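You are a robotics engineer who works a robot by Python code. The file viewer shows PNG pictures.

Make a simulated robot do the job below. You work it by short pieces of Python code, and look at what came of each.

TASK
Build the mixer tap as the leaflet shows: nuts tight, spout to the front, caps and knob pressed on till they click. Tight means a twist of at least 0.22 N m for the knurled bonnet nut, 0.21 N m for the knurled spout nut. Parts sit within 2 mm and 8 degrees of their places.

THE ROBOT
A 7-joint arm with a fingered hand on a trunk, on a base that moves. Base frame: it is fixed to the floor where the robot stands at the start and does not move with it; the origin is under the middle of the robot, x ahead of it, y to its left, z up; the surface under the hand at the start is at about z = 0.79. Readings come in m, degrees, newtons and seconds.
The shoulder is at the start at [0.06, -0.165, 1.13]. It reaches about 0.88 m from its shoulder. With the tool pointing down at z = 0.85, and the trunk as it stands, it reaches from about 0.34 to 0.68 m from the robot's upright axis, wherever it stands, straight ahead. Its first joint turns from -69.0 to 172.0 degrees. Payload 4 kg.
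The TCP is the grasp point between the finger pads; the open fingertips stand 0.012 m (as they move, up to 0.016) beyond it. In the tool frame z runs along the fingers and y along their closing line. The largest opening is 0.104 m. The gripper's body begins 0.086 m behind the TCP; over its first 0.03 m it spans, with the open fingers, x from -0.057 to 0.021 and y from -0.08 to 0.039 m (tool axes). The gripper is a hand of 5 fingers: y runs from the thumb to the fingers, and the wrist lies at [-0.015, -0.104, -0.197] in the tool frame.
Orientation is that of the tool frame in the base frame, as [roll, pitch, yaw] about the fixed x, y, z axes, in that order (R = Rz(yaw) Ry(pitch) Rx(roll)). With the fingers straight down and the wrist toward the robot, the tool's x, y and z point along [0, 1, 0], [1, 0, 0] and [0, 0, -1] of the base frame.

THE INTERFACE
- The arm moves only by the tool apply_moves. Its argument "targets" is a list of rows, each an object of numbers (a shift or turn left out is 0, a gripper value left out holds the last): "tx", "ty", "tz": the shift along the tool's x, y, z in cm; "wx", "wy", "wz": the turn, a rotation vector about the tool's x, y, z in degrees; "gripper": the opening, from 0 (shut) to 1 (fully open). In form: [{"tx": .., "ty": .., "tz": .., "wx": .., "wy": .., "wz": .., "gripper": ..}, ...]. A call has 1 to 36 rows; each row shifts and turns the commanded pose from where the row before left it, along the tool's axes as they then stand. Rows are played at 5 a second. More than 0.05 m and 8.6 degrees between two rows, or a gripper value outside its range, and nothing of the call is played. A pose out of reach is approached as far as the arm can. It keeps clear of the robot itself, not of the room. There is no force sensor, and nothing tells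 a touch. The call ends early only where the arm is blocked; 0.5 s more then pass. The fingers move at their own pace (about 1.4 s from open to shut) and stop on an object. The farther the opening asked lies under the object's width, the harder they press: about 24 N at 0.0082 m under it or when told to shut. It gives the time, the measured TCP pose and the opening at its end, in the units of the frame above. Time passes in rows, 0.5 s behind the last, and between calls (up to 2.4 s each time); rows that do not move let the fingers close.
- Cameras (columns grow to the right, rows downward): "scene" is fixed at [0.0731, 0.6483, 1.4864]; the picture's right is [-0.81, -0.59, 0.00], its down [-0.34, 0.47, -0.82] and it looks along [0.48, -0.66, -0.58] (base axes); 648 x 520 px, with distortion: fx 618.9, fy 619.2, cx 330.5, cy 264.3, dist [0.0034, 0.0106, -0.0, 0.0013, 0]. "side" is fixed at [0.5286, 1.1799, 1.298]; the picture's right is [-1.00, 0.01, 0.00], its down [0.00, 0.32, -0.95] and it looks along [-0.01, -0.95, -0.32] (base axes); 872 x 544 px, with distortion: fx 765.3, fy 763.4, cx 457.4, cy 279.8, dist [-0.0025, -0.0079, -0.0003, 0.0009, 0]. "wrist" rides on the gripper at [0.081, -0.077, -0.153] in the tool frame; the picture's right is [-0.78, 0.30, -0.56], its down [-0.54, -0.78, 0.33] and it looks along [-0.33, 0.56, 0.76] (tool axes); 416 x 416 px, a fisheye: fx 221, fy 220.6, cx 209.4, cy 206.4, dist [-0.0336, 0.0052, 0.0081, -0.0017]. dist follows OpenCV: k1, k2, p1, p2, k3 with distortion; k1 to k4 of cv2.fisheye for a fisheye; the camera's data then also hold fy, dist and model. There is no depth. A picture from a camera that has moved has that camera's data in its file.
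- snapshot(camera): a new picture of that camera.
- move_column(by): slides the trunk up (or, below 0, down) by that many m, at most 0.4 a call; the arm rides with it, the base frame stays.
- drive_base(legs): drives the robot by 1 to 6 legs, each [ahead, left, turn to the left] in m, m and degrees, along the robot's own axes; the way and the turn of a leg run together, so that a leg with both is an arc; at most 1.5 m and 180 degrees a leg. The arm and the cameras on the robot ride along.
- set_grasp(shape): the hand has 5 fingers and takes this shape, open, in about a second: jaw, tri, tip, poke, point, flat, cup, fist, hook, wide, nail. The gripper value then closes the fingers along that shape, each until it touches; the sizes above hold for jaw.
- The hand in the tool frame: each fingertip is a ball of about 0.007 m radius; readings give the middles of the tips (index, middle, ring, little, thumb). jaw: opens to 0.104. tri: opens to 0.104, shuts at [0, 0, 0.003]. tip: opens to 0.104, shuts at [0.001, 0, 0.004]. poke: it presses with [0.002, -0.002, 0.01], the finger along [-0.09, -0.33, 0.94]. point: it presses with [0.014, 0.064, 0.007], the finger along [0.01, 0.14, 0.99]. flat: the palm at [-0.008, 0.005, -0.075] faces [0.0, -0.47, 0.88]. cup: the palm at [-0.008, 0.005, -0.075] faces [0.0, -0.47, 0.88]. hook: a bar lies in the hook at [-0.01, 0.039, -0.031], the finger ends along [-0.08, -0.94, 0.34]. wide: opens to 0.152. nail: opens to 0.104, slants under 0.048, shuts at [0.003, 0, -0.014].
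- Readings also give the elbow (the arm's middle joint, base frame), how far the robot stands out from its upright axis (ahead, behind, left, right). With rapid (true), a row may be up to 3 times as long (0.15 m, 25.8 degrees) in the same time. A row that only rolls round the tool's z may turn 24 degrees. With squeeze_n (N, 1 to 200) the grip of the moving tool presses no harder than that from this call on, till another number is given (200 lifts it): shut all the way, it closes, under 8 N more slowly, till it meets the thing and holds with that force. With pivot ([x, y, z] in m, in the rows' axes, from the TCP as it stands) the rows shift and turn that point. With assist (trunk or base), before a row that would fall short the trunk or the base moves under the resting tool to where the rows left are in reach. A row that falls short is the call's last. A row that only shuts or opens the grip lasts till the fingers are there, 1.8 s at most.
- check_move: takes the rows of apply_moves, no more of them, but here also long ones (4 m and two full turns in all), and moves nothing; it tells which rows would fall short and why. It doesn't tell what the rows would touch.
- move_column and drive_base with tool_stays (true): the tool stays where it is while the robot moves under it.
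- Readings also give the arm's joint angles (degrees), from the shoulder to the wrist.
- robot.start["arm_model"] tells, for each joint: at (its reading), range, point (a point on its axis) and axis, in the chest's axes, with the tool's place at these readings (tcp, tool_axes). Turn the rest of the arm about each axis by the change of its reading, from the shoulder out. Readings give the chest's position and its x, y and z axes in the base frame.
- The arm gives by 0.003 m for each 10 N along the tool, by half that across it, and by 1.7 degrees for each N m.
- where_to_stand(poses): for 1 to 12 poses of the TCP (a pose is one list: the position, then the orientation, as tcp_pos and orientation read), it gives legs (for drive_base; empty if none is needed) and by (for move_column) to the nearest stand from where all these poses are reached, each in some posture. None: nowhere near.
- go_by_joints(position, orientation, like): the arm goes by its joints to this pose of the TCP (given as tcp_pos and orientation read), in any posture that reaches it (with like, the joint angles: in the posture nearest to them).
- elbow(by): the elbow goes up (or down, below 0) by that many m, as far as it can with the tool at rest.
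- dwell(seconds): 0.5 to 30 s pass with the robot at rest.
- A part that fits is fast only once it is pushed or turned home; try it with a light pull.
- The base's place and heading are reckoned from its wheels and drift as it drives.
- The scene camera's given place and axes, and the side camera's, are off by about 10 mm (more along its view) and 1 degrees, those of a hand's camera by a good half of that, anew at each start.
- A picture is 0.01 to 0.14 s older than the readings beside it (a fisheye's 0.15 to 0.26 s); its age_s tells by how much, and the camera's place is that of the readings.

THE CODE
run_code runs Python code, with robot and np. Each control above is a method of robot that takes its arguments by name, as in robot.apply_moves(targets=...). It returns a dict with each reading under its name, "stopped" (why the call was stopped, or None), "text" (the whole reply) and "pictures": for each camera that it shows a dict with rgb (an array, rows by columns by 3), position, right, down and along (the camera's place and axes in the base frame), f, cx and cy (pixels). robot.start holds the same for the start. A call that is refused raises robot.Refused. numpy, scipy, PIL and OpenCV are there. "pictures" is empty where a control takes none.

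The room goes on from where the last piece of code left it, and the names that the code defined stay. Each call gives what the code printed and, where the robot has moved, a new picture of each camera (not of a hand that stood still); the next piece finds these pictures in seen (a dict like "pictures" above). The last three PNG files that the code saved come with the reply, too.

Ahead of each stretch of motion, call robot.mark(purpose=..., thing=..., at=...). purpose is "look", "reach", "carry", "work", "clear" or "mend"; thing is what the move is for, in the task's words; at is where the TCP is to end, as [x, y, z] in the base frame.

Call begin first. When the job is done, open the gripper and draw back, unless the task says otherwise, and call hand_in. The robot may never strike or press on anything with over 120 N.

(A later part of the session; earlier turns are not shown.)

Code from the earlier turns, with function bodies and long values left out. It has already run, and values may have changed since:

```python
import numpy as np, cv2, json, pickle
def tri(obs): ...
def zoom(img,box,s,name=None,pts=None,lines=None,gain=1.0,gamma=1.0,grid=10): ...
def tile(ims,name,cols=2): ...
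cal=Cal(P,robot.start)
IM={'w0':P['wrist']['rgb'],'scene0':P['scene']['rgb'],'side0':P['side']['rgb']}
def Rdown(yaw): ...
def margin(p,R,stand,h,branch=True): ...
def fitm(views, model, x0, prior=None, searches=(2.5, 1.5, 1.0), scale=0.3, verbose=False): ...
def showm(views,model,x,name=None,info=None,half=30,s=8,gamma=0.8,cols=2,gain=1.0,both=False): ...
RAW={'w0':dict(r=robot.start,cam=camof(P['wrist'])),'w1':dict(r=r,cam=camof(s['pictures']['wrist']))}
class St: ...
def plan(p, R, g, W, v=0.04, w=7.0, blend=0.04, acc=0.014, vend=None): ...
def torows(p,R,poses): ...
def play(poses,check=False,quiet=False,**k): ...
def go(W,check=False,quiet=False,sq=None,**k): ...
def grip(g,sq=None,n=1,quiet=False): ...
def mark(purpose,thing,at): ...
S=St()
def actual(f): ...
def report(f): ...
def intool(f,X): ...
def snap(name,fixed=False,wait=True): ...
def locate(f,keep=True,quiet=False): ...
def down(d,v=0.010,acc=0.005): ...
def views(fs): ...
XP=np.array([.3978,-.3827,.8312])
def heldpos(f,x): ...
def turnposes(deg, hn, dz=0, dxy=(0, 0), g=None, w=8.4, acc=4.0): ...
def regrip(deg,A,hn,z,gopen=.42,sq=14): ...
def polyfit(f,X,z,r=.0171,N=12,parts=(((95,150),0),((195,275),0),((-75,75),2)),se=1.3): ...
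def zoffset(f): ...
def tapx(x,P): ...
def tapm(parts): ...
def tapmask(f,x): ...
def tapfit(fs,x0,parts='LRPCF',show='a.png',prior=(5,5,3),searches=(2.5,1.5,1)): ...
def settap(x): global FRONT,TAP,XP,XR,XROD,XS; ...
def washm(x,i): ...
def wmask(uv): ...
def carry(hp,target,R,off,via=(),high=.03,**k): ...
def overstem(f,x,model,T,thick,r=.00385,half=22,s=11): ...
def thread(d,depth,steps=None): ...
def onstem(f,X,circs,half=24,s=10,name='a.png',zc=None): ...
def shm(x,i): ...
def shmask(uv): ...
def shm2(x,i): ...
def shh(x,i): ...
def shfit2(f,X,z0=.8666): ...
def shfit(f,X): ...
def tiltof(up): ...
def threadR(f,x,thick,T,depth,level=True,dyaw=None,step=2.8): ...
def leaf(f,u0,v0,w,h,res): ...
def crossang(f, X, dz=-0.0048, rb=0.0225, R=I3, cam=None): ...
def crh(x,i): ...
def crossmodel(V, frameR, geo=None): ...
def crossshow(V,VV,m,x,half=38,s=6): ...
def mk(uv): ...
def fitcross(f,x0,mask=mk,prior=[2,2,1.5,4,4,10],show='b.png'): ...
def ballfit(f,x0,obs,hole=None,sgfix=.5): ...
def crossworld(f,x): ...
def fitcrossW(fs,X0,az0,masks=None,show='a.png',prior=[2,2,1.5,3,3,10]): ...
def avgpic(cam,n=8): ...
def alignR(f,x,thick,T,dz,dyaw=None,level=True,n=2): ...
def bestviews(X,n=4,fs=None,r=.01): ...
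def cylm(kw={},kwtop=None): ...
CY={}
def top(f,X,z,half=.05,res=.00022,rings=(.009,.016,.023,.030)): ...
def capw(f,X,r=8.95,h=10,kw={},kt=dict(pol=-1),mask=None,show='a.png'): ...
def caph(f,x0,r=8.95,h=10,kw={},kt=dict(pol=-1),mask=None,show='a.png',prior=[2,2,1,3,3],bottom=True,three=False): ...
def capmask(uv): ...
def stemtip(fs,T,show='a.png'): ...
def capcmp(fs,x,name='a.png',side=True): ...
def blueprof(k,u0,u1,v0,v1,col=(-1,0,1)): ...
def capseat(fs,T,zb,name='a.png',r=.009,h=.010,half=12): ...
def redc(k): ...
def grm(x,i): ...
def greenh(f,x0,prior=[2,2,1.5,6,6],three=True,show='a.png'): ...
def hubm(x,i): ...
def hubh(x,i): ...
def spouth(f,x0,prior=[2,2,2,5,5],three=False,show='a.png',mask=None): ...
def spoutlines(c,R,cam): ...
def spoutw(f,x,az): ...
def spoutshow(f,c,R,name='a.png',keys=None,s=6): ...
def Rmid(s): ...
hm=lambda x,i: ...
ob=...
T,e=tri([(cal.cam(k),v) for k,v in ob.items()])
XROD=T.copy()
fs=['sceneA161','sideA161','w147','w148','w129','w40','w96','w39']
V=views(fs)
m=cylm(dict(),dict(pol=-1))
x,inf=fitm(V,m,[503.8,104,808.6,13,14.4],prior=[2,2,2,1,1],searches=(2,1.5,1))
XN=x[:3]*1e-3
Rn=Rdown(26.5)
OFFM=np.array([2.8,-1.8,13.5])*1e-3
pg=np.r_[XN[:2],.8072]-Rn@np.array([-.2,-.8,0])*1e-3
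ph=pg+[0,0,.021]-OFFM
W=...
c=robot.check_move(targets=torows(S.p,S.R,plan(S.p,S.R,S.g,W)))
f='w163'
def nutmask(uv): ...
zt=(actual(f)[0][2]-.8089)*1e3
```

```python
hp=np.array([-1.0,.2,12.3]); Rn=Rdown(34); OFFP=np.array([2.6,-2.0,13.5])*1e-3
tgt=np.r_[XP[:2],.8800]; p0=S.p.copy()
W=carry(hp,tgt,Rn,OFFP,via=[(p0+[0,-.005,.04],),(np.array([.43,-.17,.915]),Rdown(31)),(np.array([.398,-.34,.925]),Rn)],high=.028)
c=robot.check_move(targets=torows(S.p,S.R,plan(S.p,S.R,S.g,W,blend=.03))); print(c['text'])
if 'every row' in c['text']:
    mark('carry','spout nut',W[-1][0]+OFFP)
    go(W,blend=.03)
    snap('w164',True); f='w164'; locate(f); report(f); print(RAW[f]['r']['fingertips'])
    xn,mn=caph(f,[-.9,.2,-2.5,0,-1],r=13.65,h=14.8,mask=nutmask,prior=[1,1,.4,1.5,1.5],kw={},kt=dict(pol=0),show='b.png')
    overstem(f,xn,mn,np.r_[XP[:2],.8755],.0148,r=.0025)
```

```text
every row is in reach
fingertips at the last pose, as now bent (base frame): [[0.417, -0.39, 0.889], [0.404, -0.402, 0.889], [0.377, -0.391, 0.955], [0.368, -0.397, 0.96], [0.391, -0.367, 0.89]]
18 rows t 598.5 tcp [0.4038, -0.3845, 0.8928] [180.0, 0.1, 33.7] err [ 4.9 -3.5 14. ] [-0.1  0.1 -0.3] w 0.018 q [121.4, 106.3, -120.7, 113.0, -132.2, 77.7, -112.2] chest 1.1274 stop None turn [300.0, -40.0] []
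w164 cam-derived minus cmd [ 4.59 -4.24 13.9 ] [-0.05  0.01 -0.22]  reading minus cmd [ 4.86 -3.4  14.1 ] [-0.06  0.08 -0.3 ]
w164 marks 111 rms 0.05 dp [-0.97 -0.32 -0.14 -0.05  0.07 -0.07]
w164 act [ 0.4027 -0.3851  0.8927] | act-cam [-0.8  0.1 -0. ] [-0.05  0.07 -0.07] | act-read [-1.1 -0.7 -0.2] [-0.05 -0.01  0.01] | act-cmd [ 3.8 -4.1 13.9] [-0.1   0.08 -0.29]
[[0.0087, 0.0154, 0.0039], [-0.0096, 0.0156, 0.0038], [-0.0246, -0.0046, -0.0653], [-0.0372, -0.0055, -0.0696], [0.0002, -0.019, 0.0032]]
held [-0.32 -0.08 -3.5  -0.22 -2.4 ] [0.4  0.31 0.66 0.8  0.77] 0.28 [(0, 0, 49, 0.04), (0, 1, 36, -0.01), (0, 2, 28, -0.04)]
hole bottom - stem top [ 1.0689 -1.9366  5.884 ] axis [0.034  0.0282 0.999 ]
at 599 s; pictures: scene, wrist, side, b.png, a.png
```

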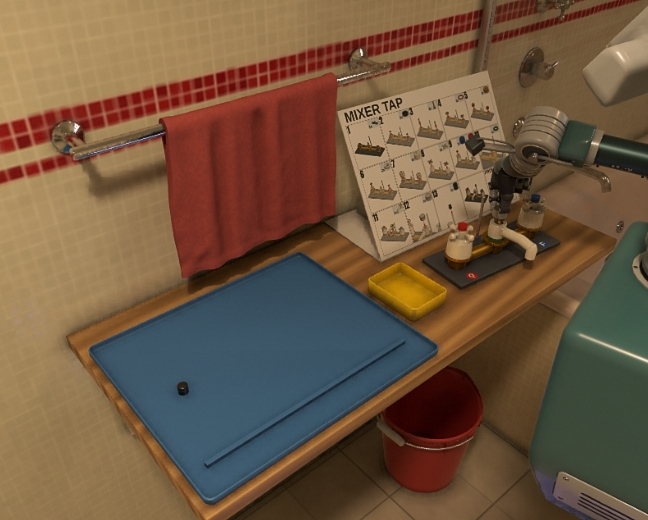

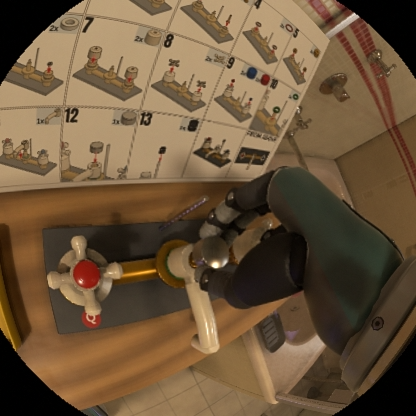

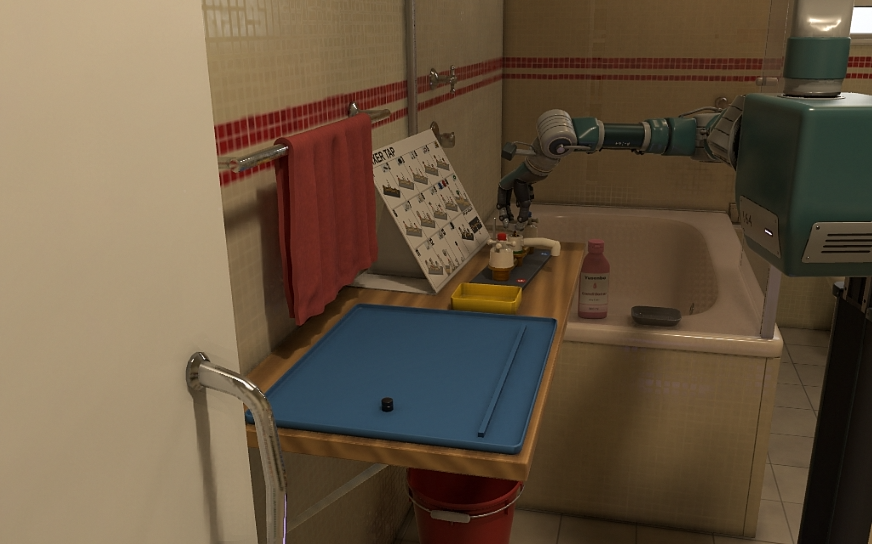

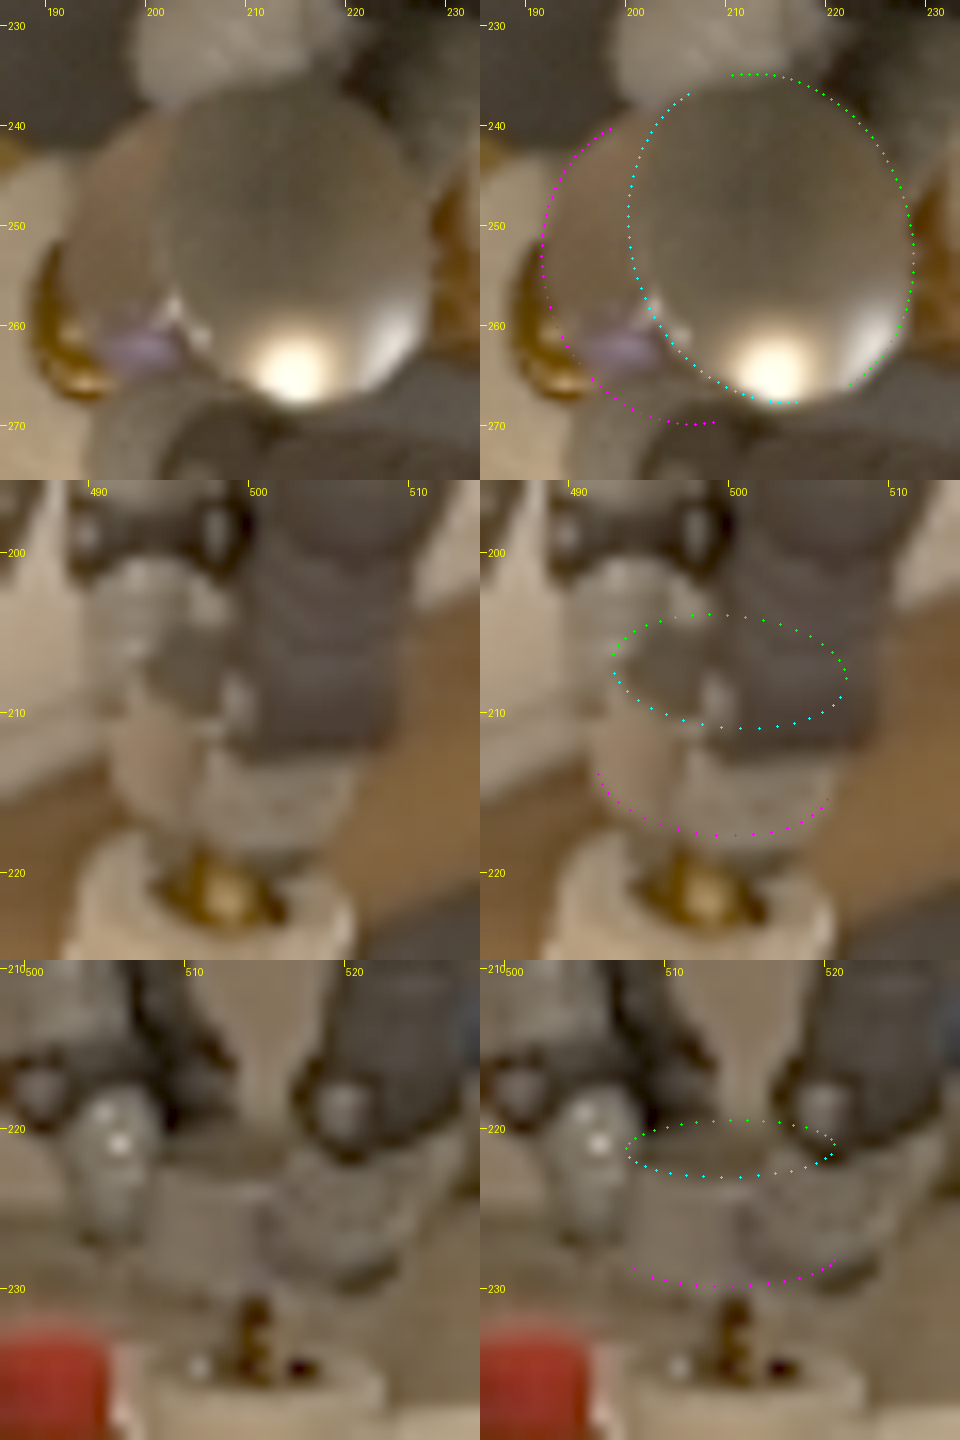

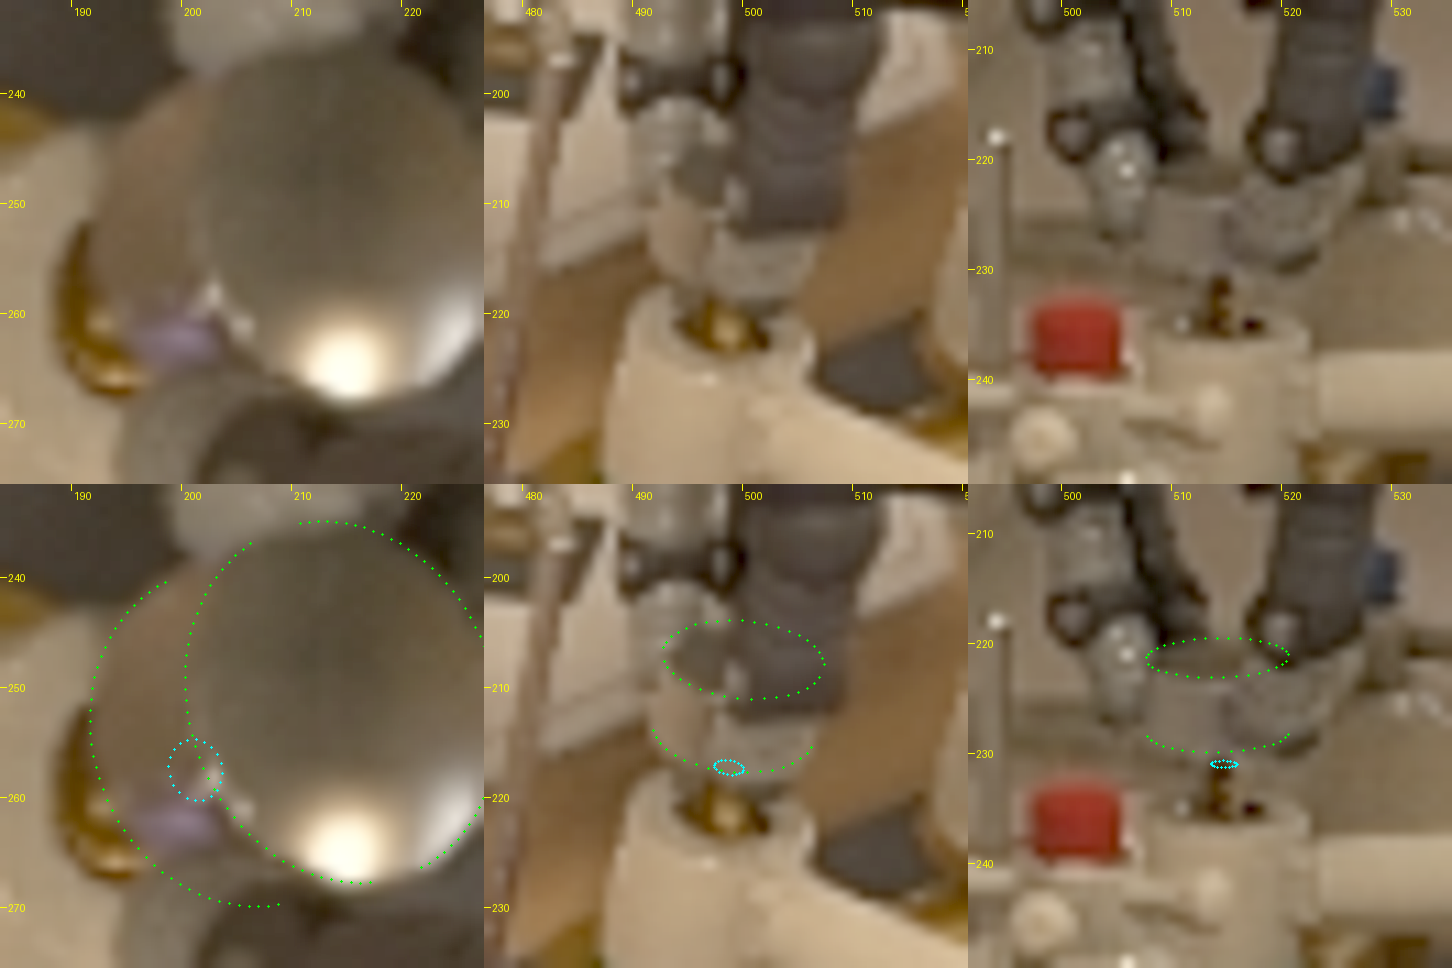

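```python
thread([-1.2,1.9],10.0,steps=[2.5,5.2,7.8,10.0])
snap('w165',True); f='w165'; locate(f); report(f); print(RAW[f]['r']['fingertips'])
xn,mn=caph(f,[-.7,.15,-2.7,0,-1],r=13.65,h=14.8,mask=nutmask,prior=[1,1,.4,1.5,1.5],kw={},kt=dict(pol=0),show='b.png')
print('top vs post',(heldpos(f,xn)-XP)*1e3)
```

```text
5 rows t 600.5 tcp [0.4003, -0.383, 0.8828] [180.0, 0.1, 33.7] err [ 2.6 -3.9 14. ] [-0.1  0.1 -0.3] w 0.0178 q [120.3, 106.5, -121.7, 113.5, -133.3, 76.5, -110.6] chest 1.1273 stop None turn [300.0, -40.0] []
w165 cam-derived minus cmd [ 3.35 -4.53 14.3 ] [-0.29  0.1  -0.33]  reading minus cmd [ 2.56 -3.9  14.  ] [-0.22 -0.03 -0.4 ]
w165 marks 110 rms 0.044 dp [ 0.58  0.83 -0.81  0.13 -0.02 -0.  ]
w165 act [ 0.4013 -0.3825  0.8821] | act-cam [ 0.2  1.1 -1. ] [ 0.13 -0.02 -0.  ] | act-read [ 1.   0.5 -0.7] [0.06 0.11 0.07] | act-cmd [ 3.5 -3.4 13.3] [-0.16  0.08 -0.33]
[[0.0097, 0.0153, 0.0045], [-0.0086, 0.0174, 0.0037], [-0.0254, -0.0039, -0.0648], [-0.0372, -0.0055, -0.0696], [0.0, -0.0183, 0.0028]]
held [-0.45  0.72 -2.98  0.93 -2.3 ] [0.32 0.27 0.55 0.83 0.86] 0.24 [(0, 0, 47, 0.03), (0, 1, 37, -0.02), (0, 2, 23, 0.06)]
top vs post [ 0.4762  0.3978 53.9224]
at 601 s; pictures: scene, wrist, side, b.png
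```

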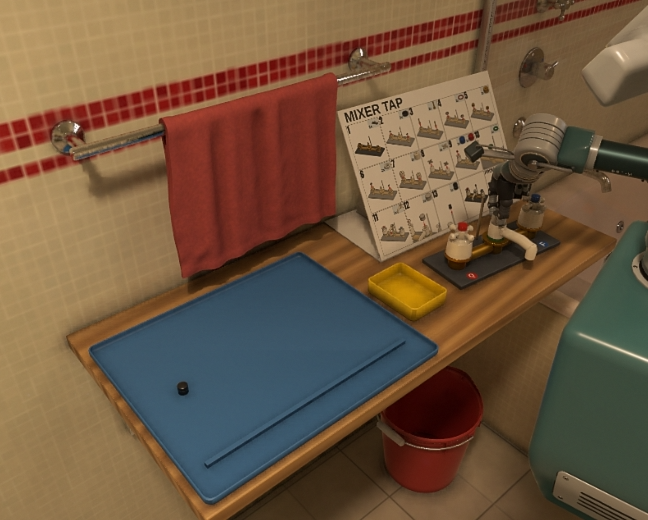

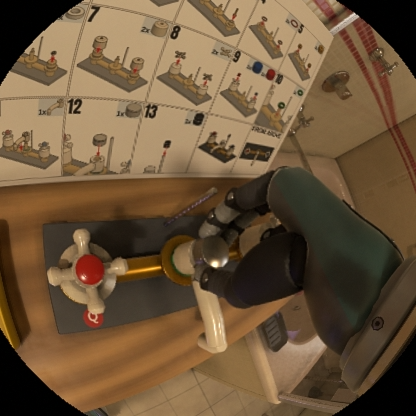

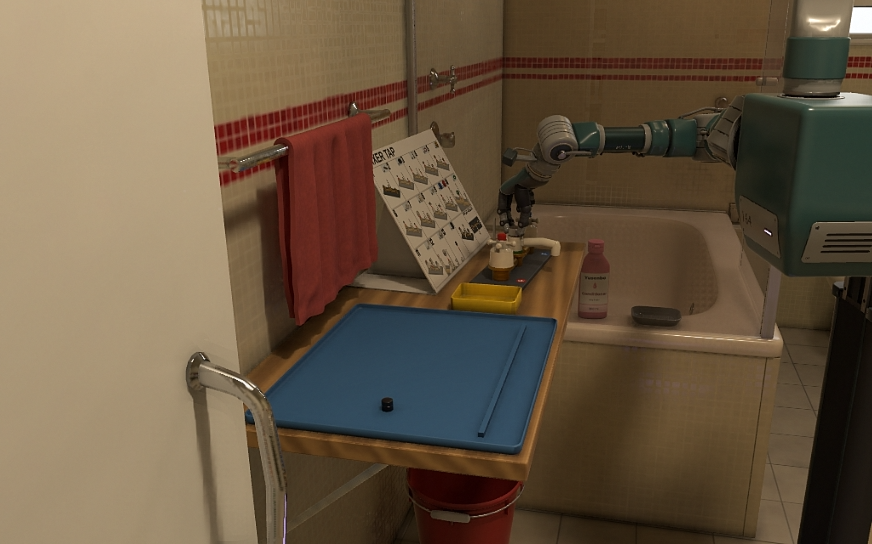

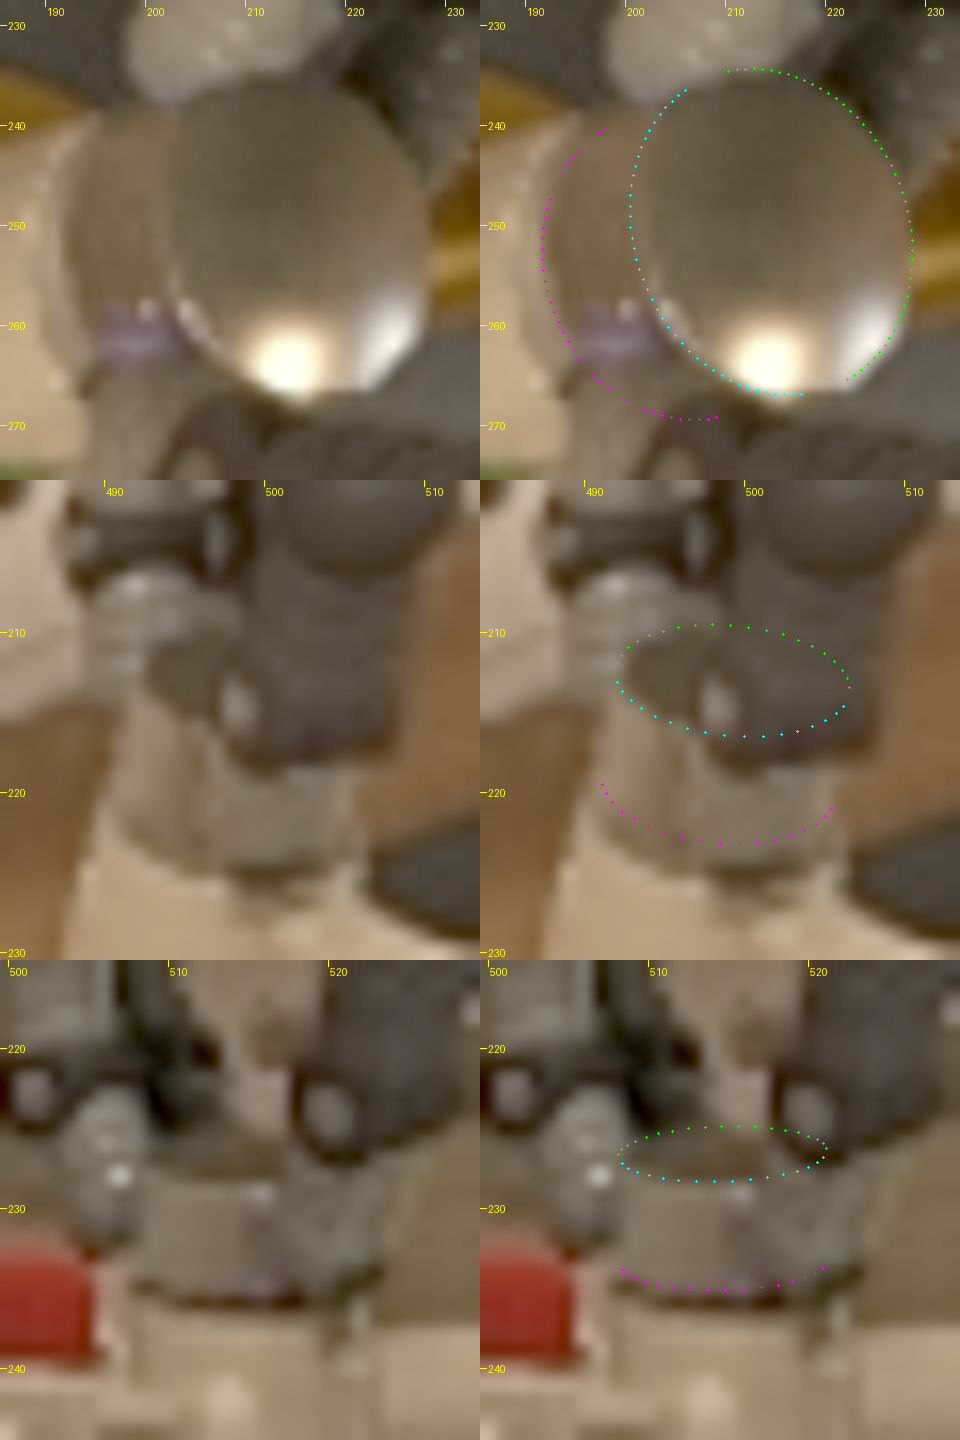

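```python
p=S.p.copy()
play([(p+np.array(d)*1e-3,S.R,0) for d in [(-.1,-.2,-1.2),(-.1,-.3,-2.3)]])
snap('w166',True); f='w166'; locate(f); report(f); print(RAW[f]['r']['fingertips'])
xn,mn=caph(f,[-.6,.5,-2.8,0,-1],r=13.65,h=14.8,mask=nutmask,prior=[1,1,.4,1.5,1.5],kw={},kt=dict(pol=0),show='b.png')
print('top vs post',(heldpos(f,xn)-XP)*1e3)
c=robot.check_move(targets=torows(S.p,S.R,turnposes(120,[-.5,.4],dz=-.5))); print(c['text'])
```

```text
2 rows t 601.6 tcp [0.4011, -0.3829, 0.8802] [179.7, 0.1, 33.6] err [ 3.5 -3.5 13.7] [-0.3 -0.1 -0.4] w 0.0175 q [120.1, 106.4, -121.8, 113.5, -133.5, 76.2, -110.4] chest 1.1275 stop None turn [300.0, -40.0] []
w166 cam-derived minus cmd [ 3.68 -2.91 15.19] [-0.22 -0.09 -0.21]  reading minus cmd [ 3.46 -3.5  13.7 ] [-0.3  -0.08 -0.4 ]
w166 marks 110 rms 0.045 dp [ 0.14  0.13  0.61 -0.02  0.03 -0.12]
w166 act [ 0.4014 -0.3825  0.8816] | act-cam [ 0.  -0.2 -0.1] [-0.02  0.03 -0.12] | act-read [0.3 0.4 1.4] [0.06 0.02 0.07] | act-cmd [ 3.7 -3.1 15.1] [-0.25 -0.06 -0.33]
[[0.0097, 0.0153, 0.0045], [-0.0086, 0.0174, 0.0037], [-0.0254, -0.0039, -0.0648], [-0.0372, -0.0055, -0.0696], [0.0, -0.0183, 0.0028]]
held [-1.07  0.82 -3.12  0.04 -1.13] [0.34 0.31 0.59 0.9  0.91] 0.35 [(0, 0, 48, 0.04), (0, 1, 41, -0.2), (0, 2, 28, 0.09)]
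top vs post [ 0.0937 -0.0111 53.4747]
every row is in reach
fingertips at the last pose, as now bent (base frame): [[0.386, -0.393, 0.875], [0.383, -0.375, 0.876], [0.403, -0.357, 0.945], [0.404, -0.345, 0.95], [0.419, -0.382, 0.877]]
at 602 s; pictures: scene, wrist, side, b.png
```

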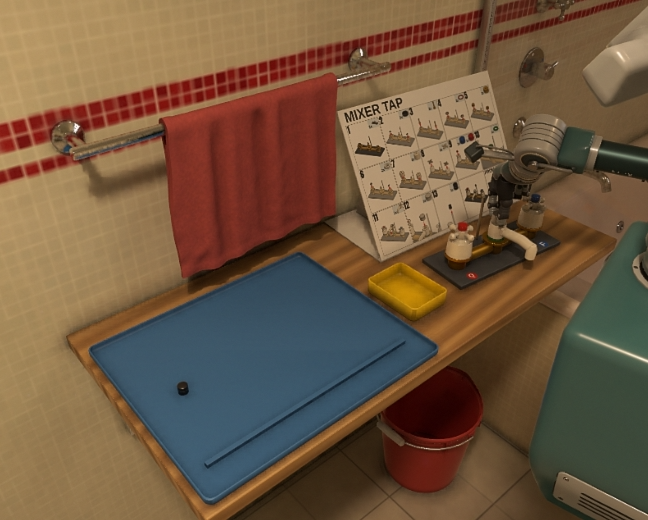

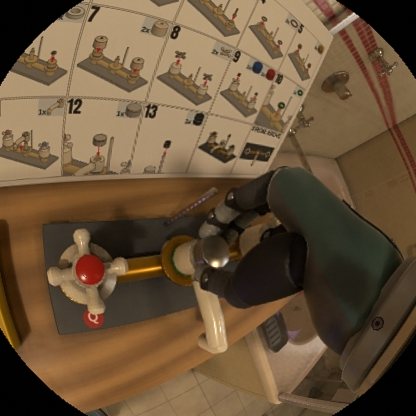

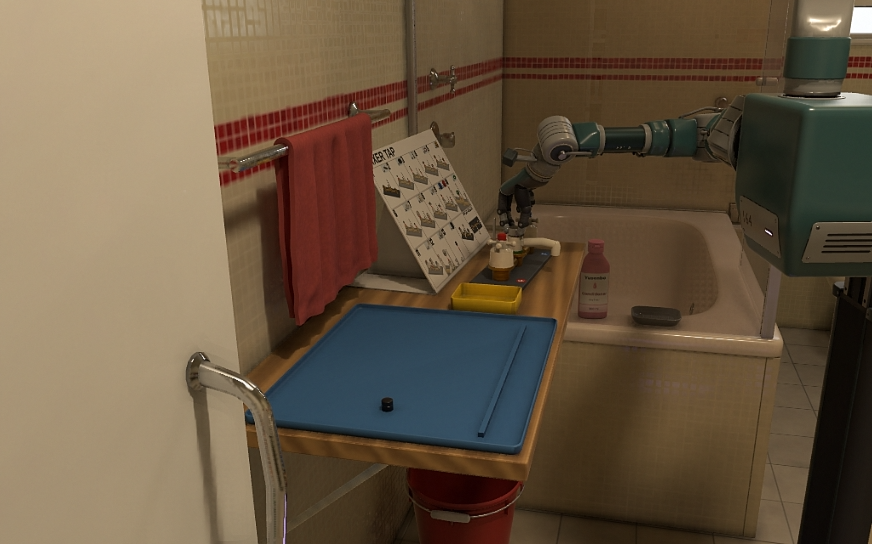

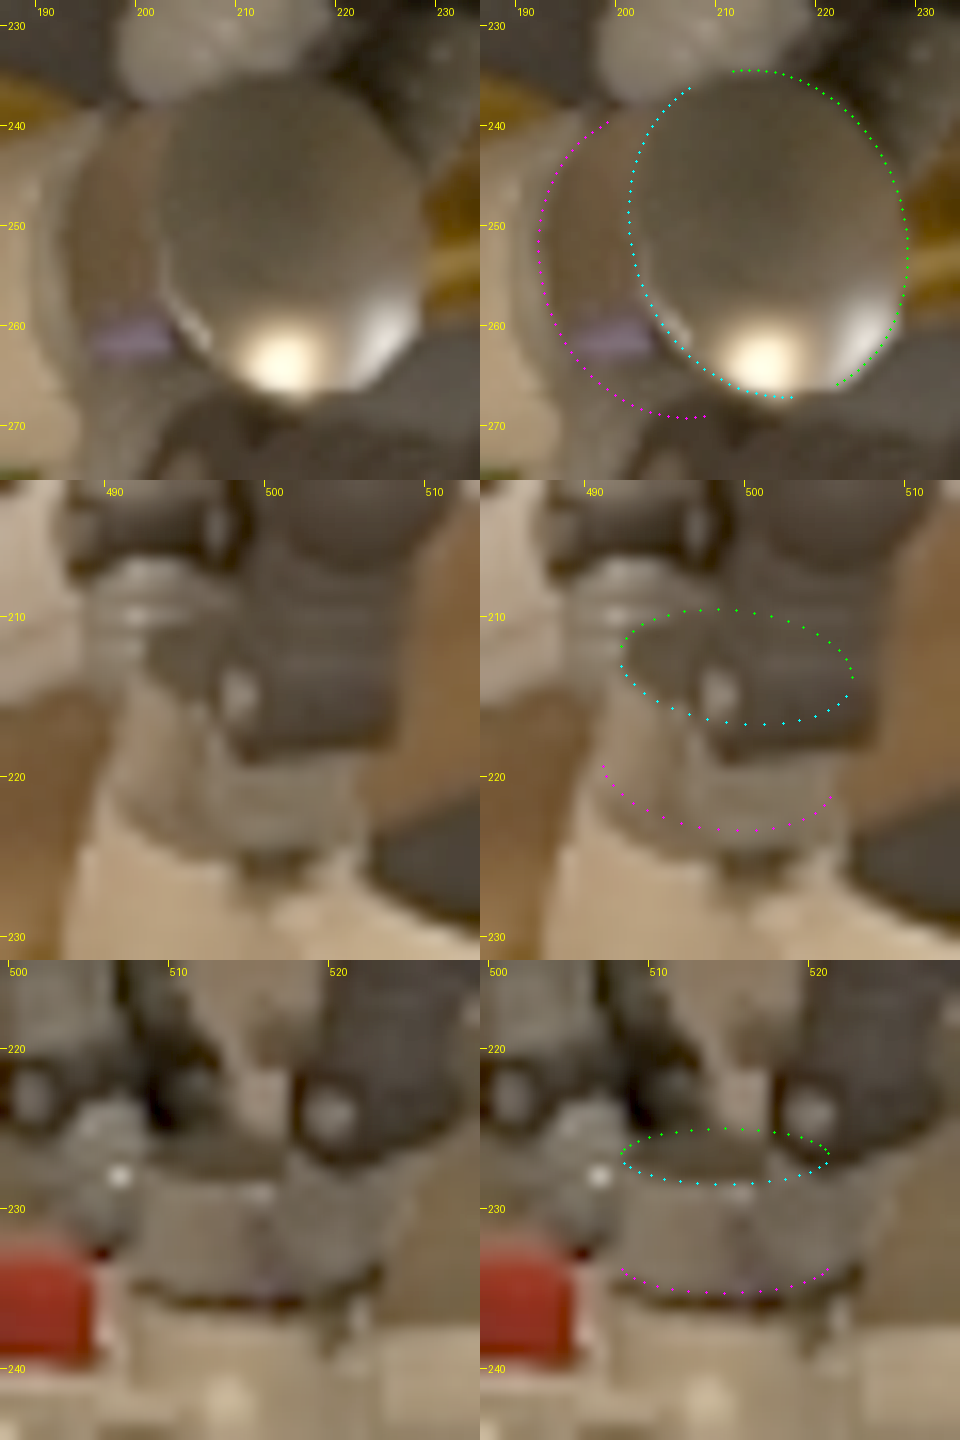

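```python
import inspect
print([k for k in IM.keys()][-8:])
from PIL import Image
im=IM['w166']; print(type(im), getattr(im,'shape',None))
tile([zoom(IM['w166'],(130,180,290,340),4,gamma=.7)],'a.png',1)
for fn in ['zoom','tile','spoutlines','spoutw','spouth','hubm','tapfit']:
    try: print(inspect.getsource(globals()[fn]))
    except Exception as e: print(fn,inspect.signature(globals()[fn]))
print([k for k in IM.keys() if 'scene' in k][-5:])
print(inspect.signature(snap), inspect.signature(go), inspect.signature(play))
```

```text
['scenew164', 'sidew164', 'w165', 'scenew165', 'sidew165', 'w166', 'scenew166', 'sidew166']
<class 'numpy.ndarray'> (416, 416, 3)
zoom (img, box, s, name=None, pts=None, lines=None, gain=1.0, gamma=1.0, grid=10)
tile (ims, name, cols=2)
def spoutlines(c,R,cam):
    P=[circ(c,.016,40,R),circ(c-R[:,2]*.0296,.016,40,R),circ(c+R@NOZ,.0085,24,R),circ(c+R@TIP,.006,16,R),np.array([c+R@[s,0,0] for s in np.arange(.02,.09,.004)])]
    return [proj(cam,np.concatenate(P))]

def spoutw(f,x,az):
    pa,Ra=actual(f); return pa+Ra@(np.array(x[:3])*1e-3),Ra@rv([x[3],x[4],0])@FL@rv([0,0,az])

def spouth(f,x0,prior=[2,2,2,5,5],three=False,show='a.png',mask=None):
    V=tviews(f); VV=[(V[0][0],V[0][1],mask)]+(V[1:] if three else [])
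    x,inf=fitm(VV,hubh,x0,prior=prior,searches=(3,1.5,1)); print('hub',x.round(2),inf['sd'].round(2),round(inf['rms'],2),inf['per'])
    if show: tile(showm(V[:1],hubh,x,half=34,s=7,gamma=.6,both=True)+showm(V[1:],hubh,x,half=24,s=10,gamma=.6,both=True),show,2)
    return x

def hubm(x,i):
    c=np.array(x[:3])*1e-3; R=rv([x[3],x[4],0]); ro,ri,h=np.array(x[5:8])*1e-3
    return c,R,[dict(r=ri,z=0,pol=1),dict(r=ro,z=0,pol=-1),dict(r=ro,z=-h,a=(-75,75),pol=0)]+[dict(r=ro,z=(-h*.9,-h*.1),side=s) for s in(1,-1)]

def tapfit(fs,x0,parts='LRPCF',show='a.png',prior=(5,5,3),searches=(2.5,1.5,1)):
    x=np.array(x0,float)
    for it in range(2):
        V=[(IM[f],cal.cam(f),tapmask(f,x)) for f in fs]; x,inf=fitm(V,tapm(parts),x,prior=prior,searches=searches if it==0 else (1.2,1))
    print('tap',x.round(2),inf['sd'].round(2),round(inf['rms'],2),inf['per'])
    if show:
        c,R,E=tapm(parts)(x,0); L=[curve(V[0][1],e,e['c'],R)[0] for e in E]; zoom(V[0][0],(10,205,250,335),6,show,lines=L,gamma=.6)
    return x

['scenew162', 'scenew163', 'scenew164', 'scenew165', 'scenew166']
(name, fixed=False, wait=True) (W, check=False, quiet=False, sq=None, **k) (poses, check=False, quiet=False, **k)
at 602 s; pictures: a.png
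```

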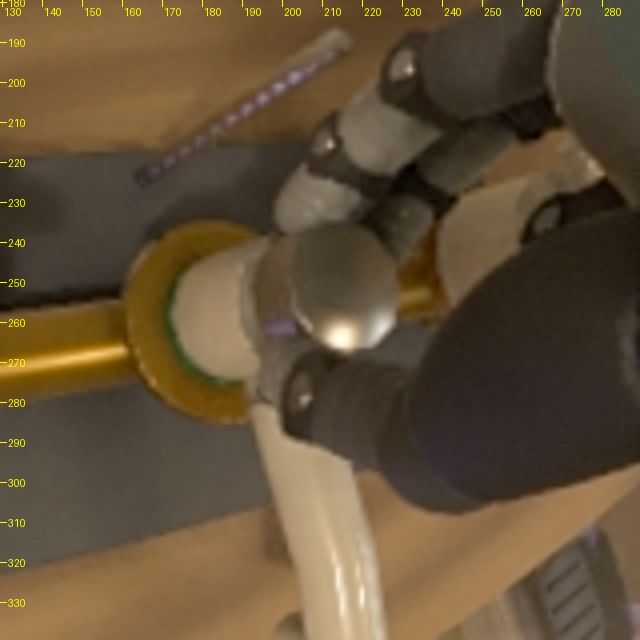

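```python
hn=[-.5,.4]
A=(S.p+S.R@np.array([hn[0],hn[1],0])*1e-3).copy(); print('A',A)
mark('work','spout nut',[0.4008,-0.3837,0.881])
r=play(turnposes(120,hn,dz=-.5),squeeze_n=8)
print(r['text'] if isinstance(r,dict) else r)
f=snap('w167',True); locate('w167'); report('w167')
x,m=caph('w167',[-.7,.5,-3,0,0],r=13.65,h=14.8,mask=nutmask,prior=[1,1,.4,1.5,1.5],kw={},kt=dict(pol=0))
pa,Ra=actual('w167'); print('nut top',pa+Ra@(x[:3]*1e-3))
```

```text
A [ 0.3974 -0.38    0.8665]
16 rows t 605.5 tcp [0.4009, -0.3832, 0.8816] [179.7, -0.1, -85.9] err [ 3.  -2.7 15.6] [-0.1  0.3  0.1] w 0.0181 q [107.5, 72.1, -122.8, 71.5, -84.9, 113.4, -7.9] chest 1.1267 stop None turn [180.0, -160.0] []
t: 605.5
tcp_pos: [0.4009, -0.3832, 0.8816]
orientation: [179.7, -0.1, -85.9]
width: 0.0181
shape: tri
fingertips: [[0.0096, 0.0143, 0.0043], [-0.008, 0.0154, 0.0037], [-0.0254, -0.0039, -0.0648], [-0.0372, -0.0055, -0.0696], [0.0013, -0.0196, 0.0033]]
joint angles: [107.5, 72.1, -122.8, 71.5, -84.9, 113.4, -7.9]
elbow: [0.1937, -0.3171, 1.15]
joints allow a turn about the tool's z of: [180.0, -160.0]
trunk travel left (down, up): [-0.623, 0.287]
robot x, y, heading: [0.0167, 0.1644, -0.1]
stands out: [0.544, 0.24, 0.24, 0.577]
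chest position: [0.0177, 0.1615, 1.1267]
chest axes: [[1.0, -0.0019, -0.0021], [0.0019, 1.0, 0.0048], [0.0021, -0.0048, 1.0]]
w167 cam-derived minus cmd [ 1.45 -3.74 13.3 ] [-0.07  0.27  0.15]  reading minus cmd [ 3.02 -2.62 15.6 ] [-0.12  0.29 -0.  ]
w167 marks 17 rms 0.11 dp [ 0.41 -1.04  0.14  0.2  -0.05  0.04]
w167 act [ 0.4005 -0.3847  0.8806] | act-cam [ 1.2 -0.5  1.3] [ 0.2  -0.05  0.04] | act-read [-0.4 -1.6 -1. ] [ 0.24 -0.07  0.19] | act-cmd [ 2.7 -4.2 14.6] [0.12 0.22 0.19]
held [-0.41 -0.51 -3.24 -0.2   0.41] [0.28 0.26 0.53 0.78 0.54] 0.22 [(0, 0, 47, 0.02), (0, 1, 25, -0.02), (0, 2, 21, 0.04)]
nut top [ 0.401  -0.3843  0.8838]
at 606 s; pictures: scene, wrist, side, a.png
```

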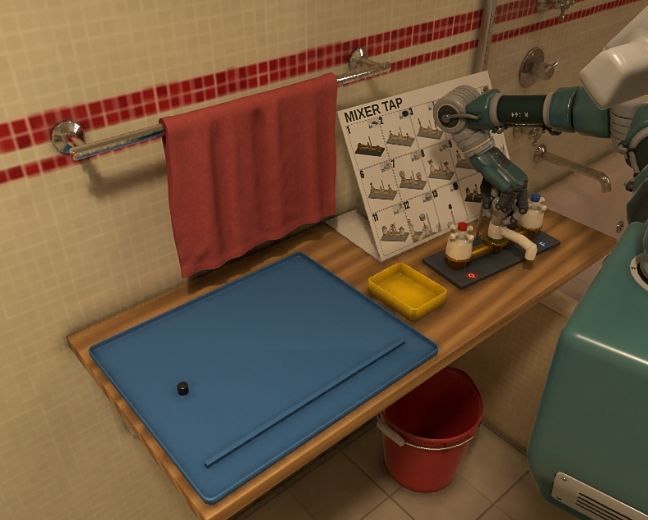

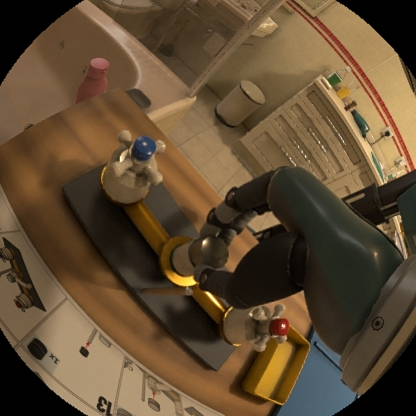

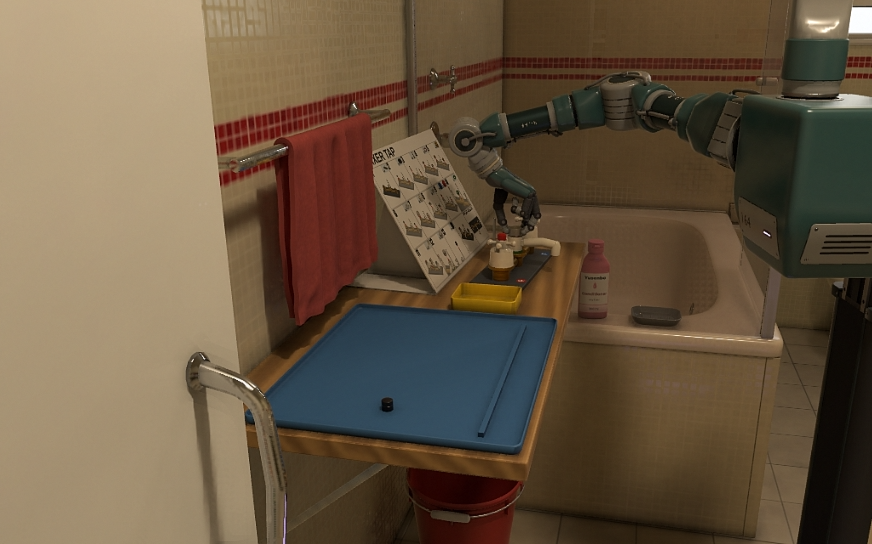

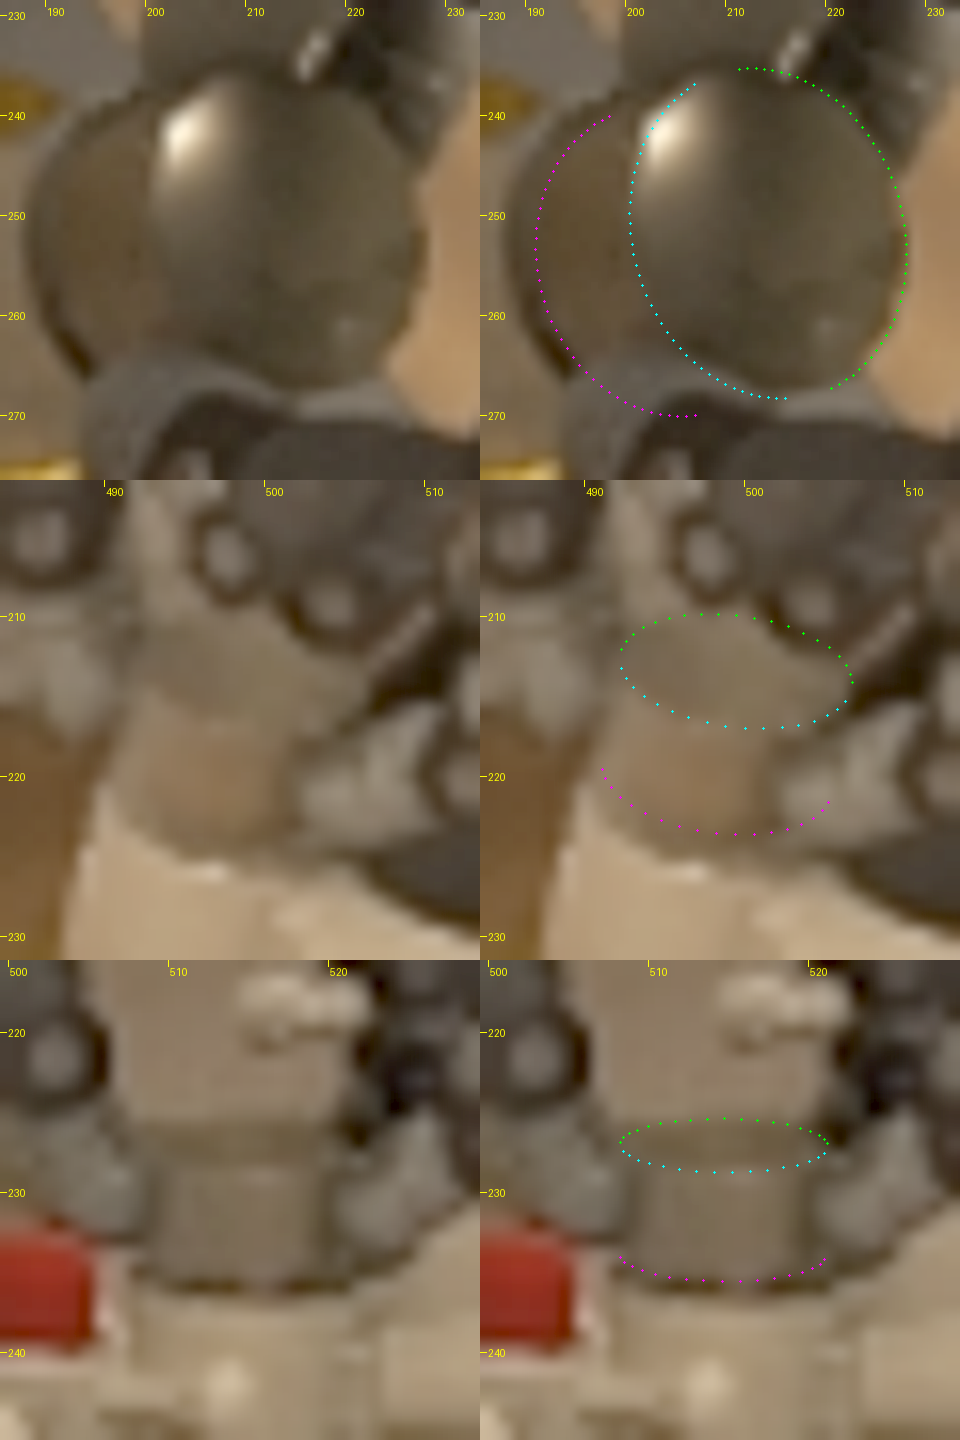

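```python
ims=[]
for k in ['w166','w167']:
    ims.append(zoom(IM['side'+k],(495,212,565,262),10,gamma=.7))
for k in ['w166','w167']:
    ims.append(zoom(IM['scene'+k],(475,200,545,265),10,gamma=.7))
tile(ims,'a.png',2)
tile([zoom(IM['w166'],(160,220,240,300),8,gamma=.6),zoom(IM['w167'],(160,220,240,300),8,gamma=.6)],'b.png',2)
```

```text
at 606 s; pictures: a.png, b.png
```

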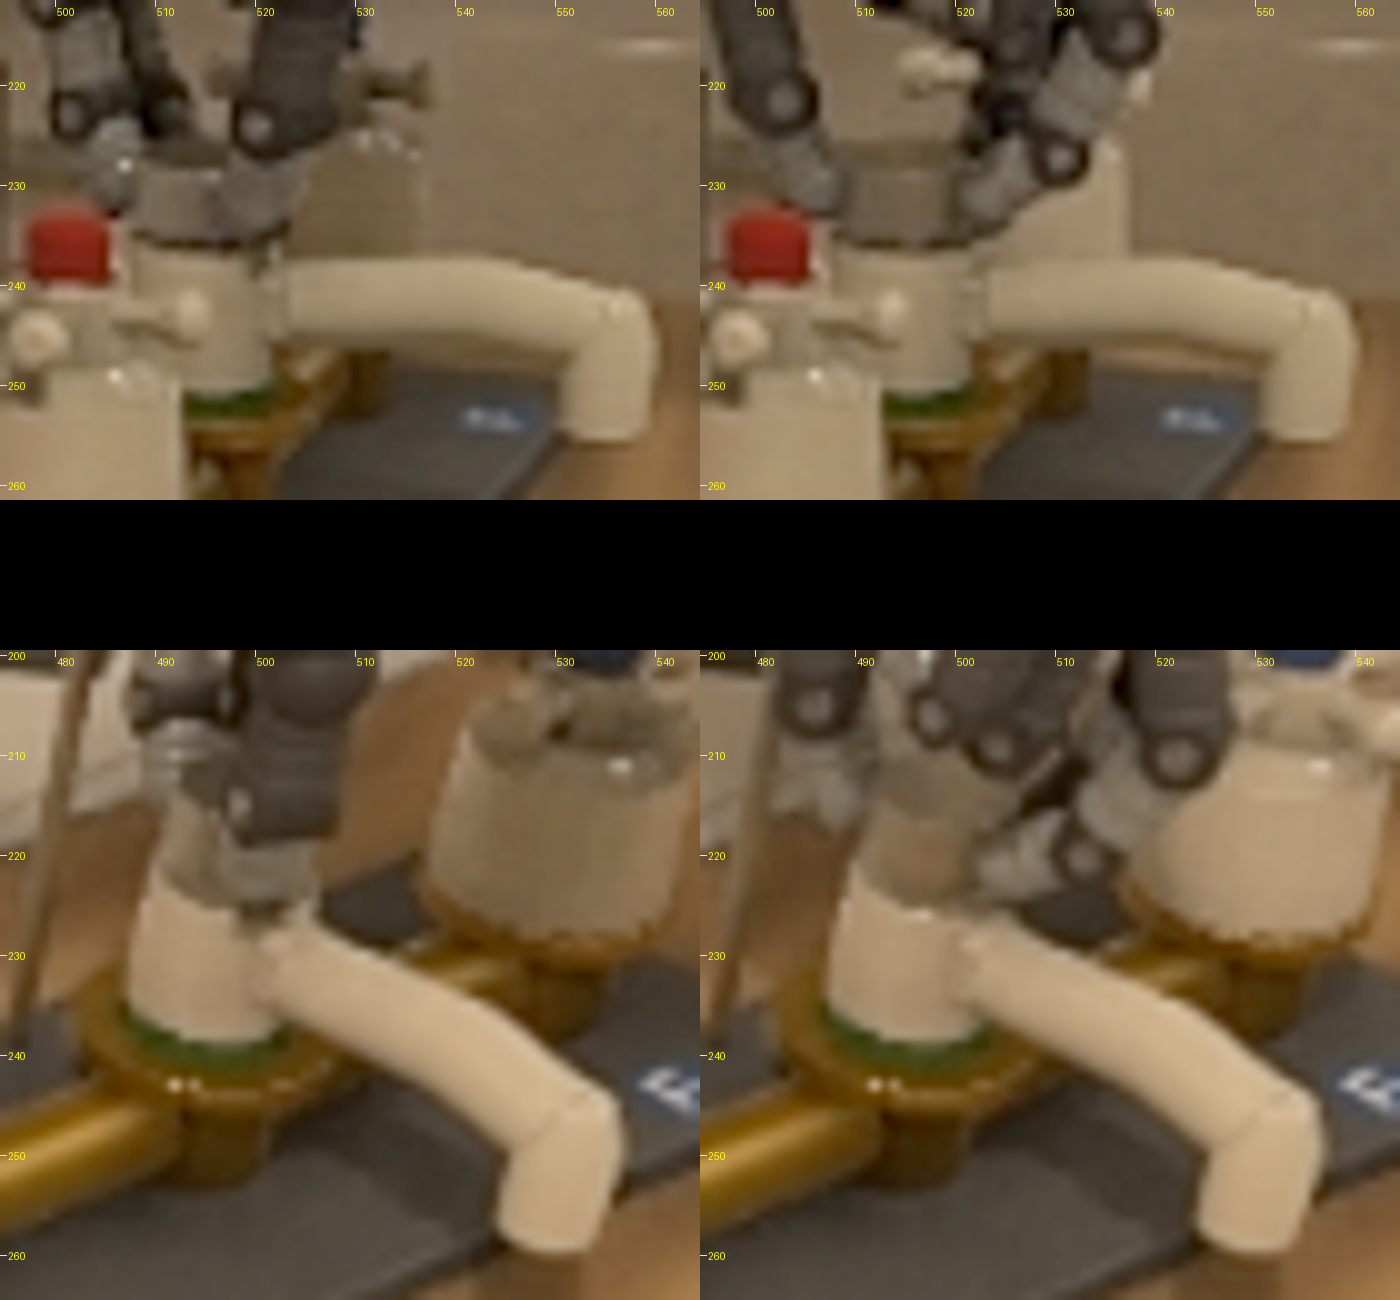

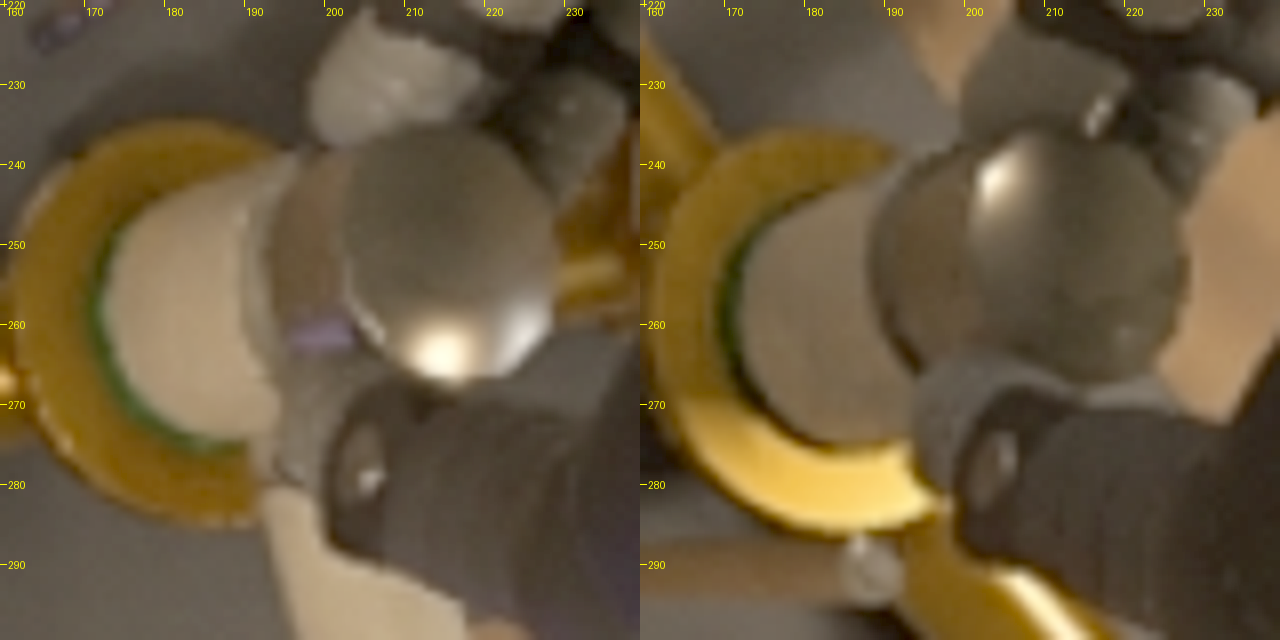

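```python
def nutstate(f,x0=[-.5,0,-3,0,0],show='a.png'):
    x,m=caph(f,x0,r=13.65,h=14.8,mask=nutmask,prior=[1,1,.6,1.5,1.5],kw={},kt=dict(pol=0),show=show)
    pa,Ra=actual(f); T=pa+Ra@(x[:3]*1e-3); print('nut top',T); return x,T
r=regrip(120,A,hn,0.8665,gopen=.34,sq=8)
snap('w168',True); locate('w168',quiet=True); report('w168'); x,T=nutstate('w168')
```

```text
14 rows t 611.0 tcp [0.4006, -0.3832, 0.8806] [179.9, -0.1, 33.7] err [ 3.  -3.8 14.1] [-0.  -0.1 -0.3] w 0.0201 q [113.6, 105.6, -116.6, 113.5, -132.2, 74.7, -109.2] chest 1.1257 stop None turn [300.0, -40.0] []
w168 cam-derived minus cmd [ 4.31 -3.21 13.76] [-0.   -0.12 -0.24]  reading minus cmd [ 2.86 -3.7  14.  ] [-0.08 -0.06 -0.3 ]
w168 act [ 0.401  -0.3824  0.8805] | act-cam [-1.   0.2  0.3] [ 0.01  0.09 -0.07] | act-read [0.5 0.7 0. ] [ 0.09  0.03 -0.  ] | act-cmd [ 3.4 -3.  14. ] [ 0.   -0.03 -0.3 ]
held [-1.16  1.28 -3.24 -0.47 -0.71] [0.27 0.24 0.49 0.76 0.62] 0.29 [(0, 0, 48, 0.01), (0, 1, 41, -0.09), (0, 2, 28, 0.03)]
nut top [ 0.4007 -0.3841  0.8838]
at 612 s; pictures: scene, wrist, side, a.png
```

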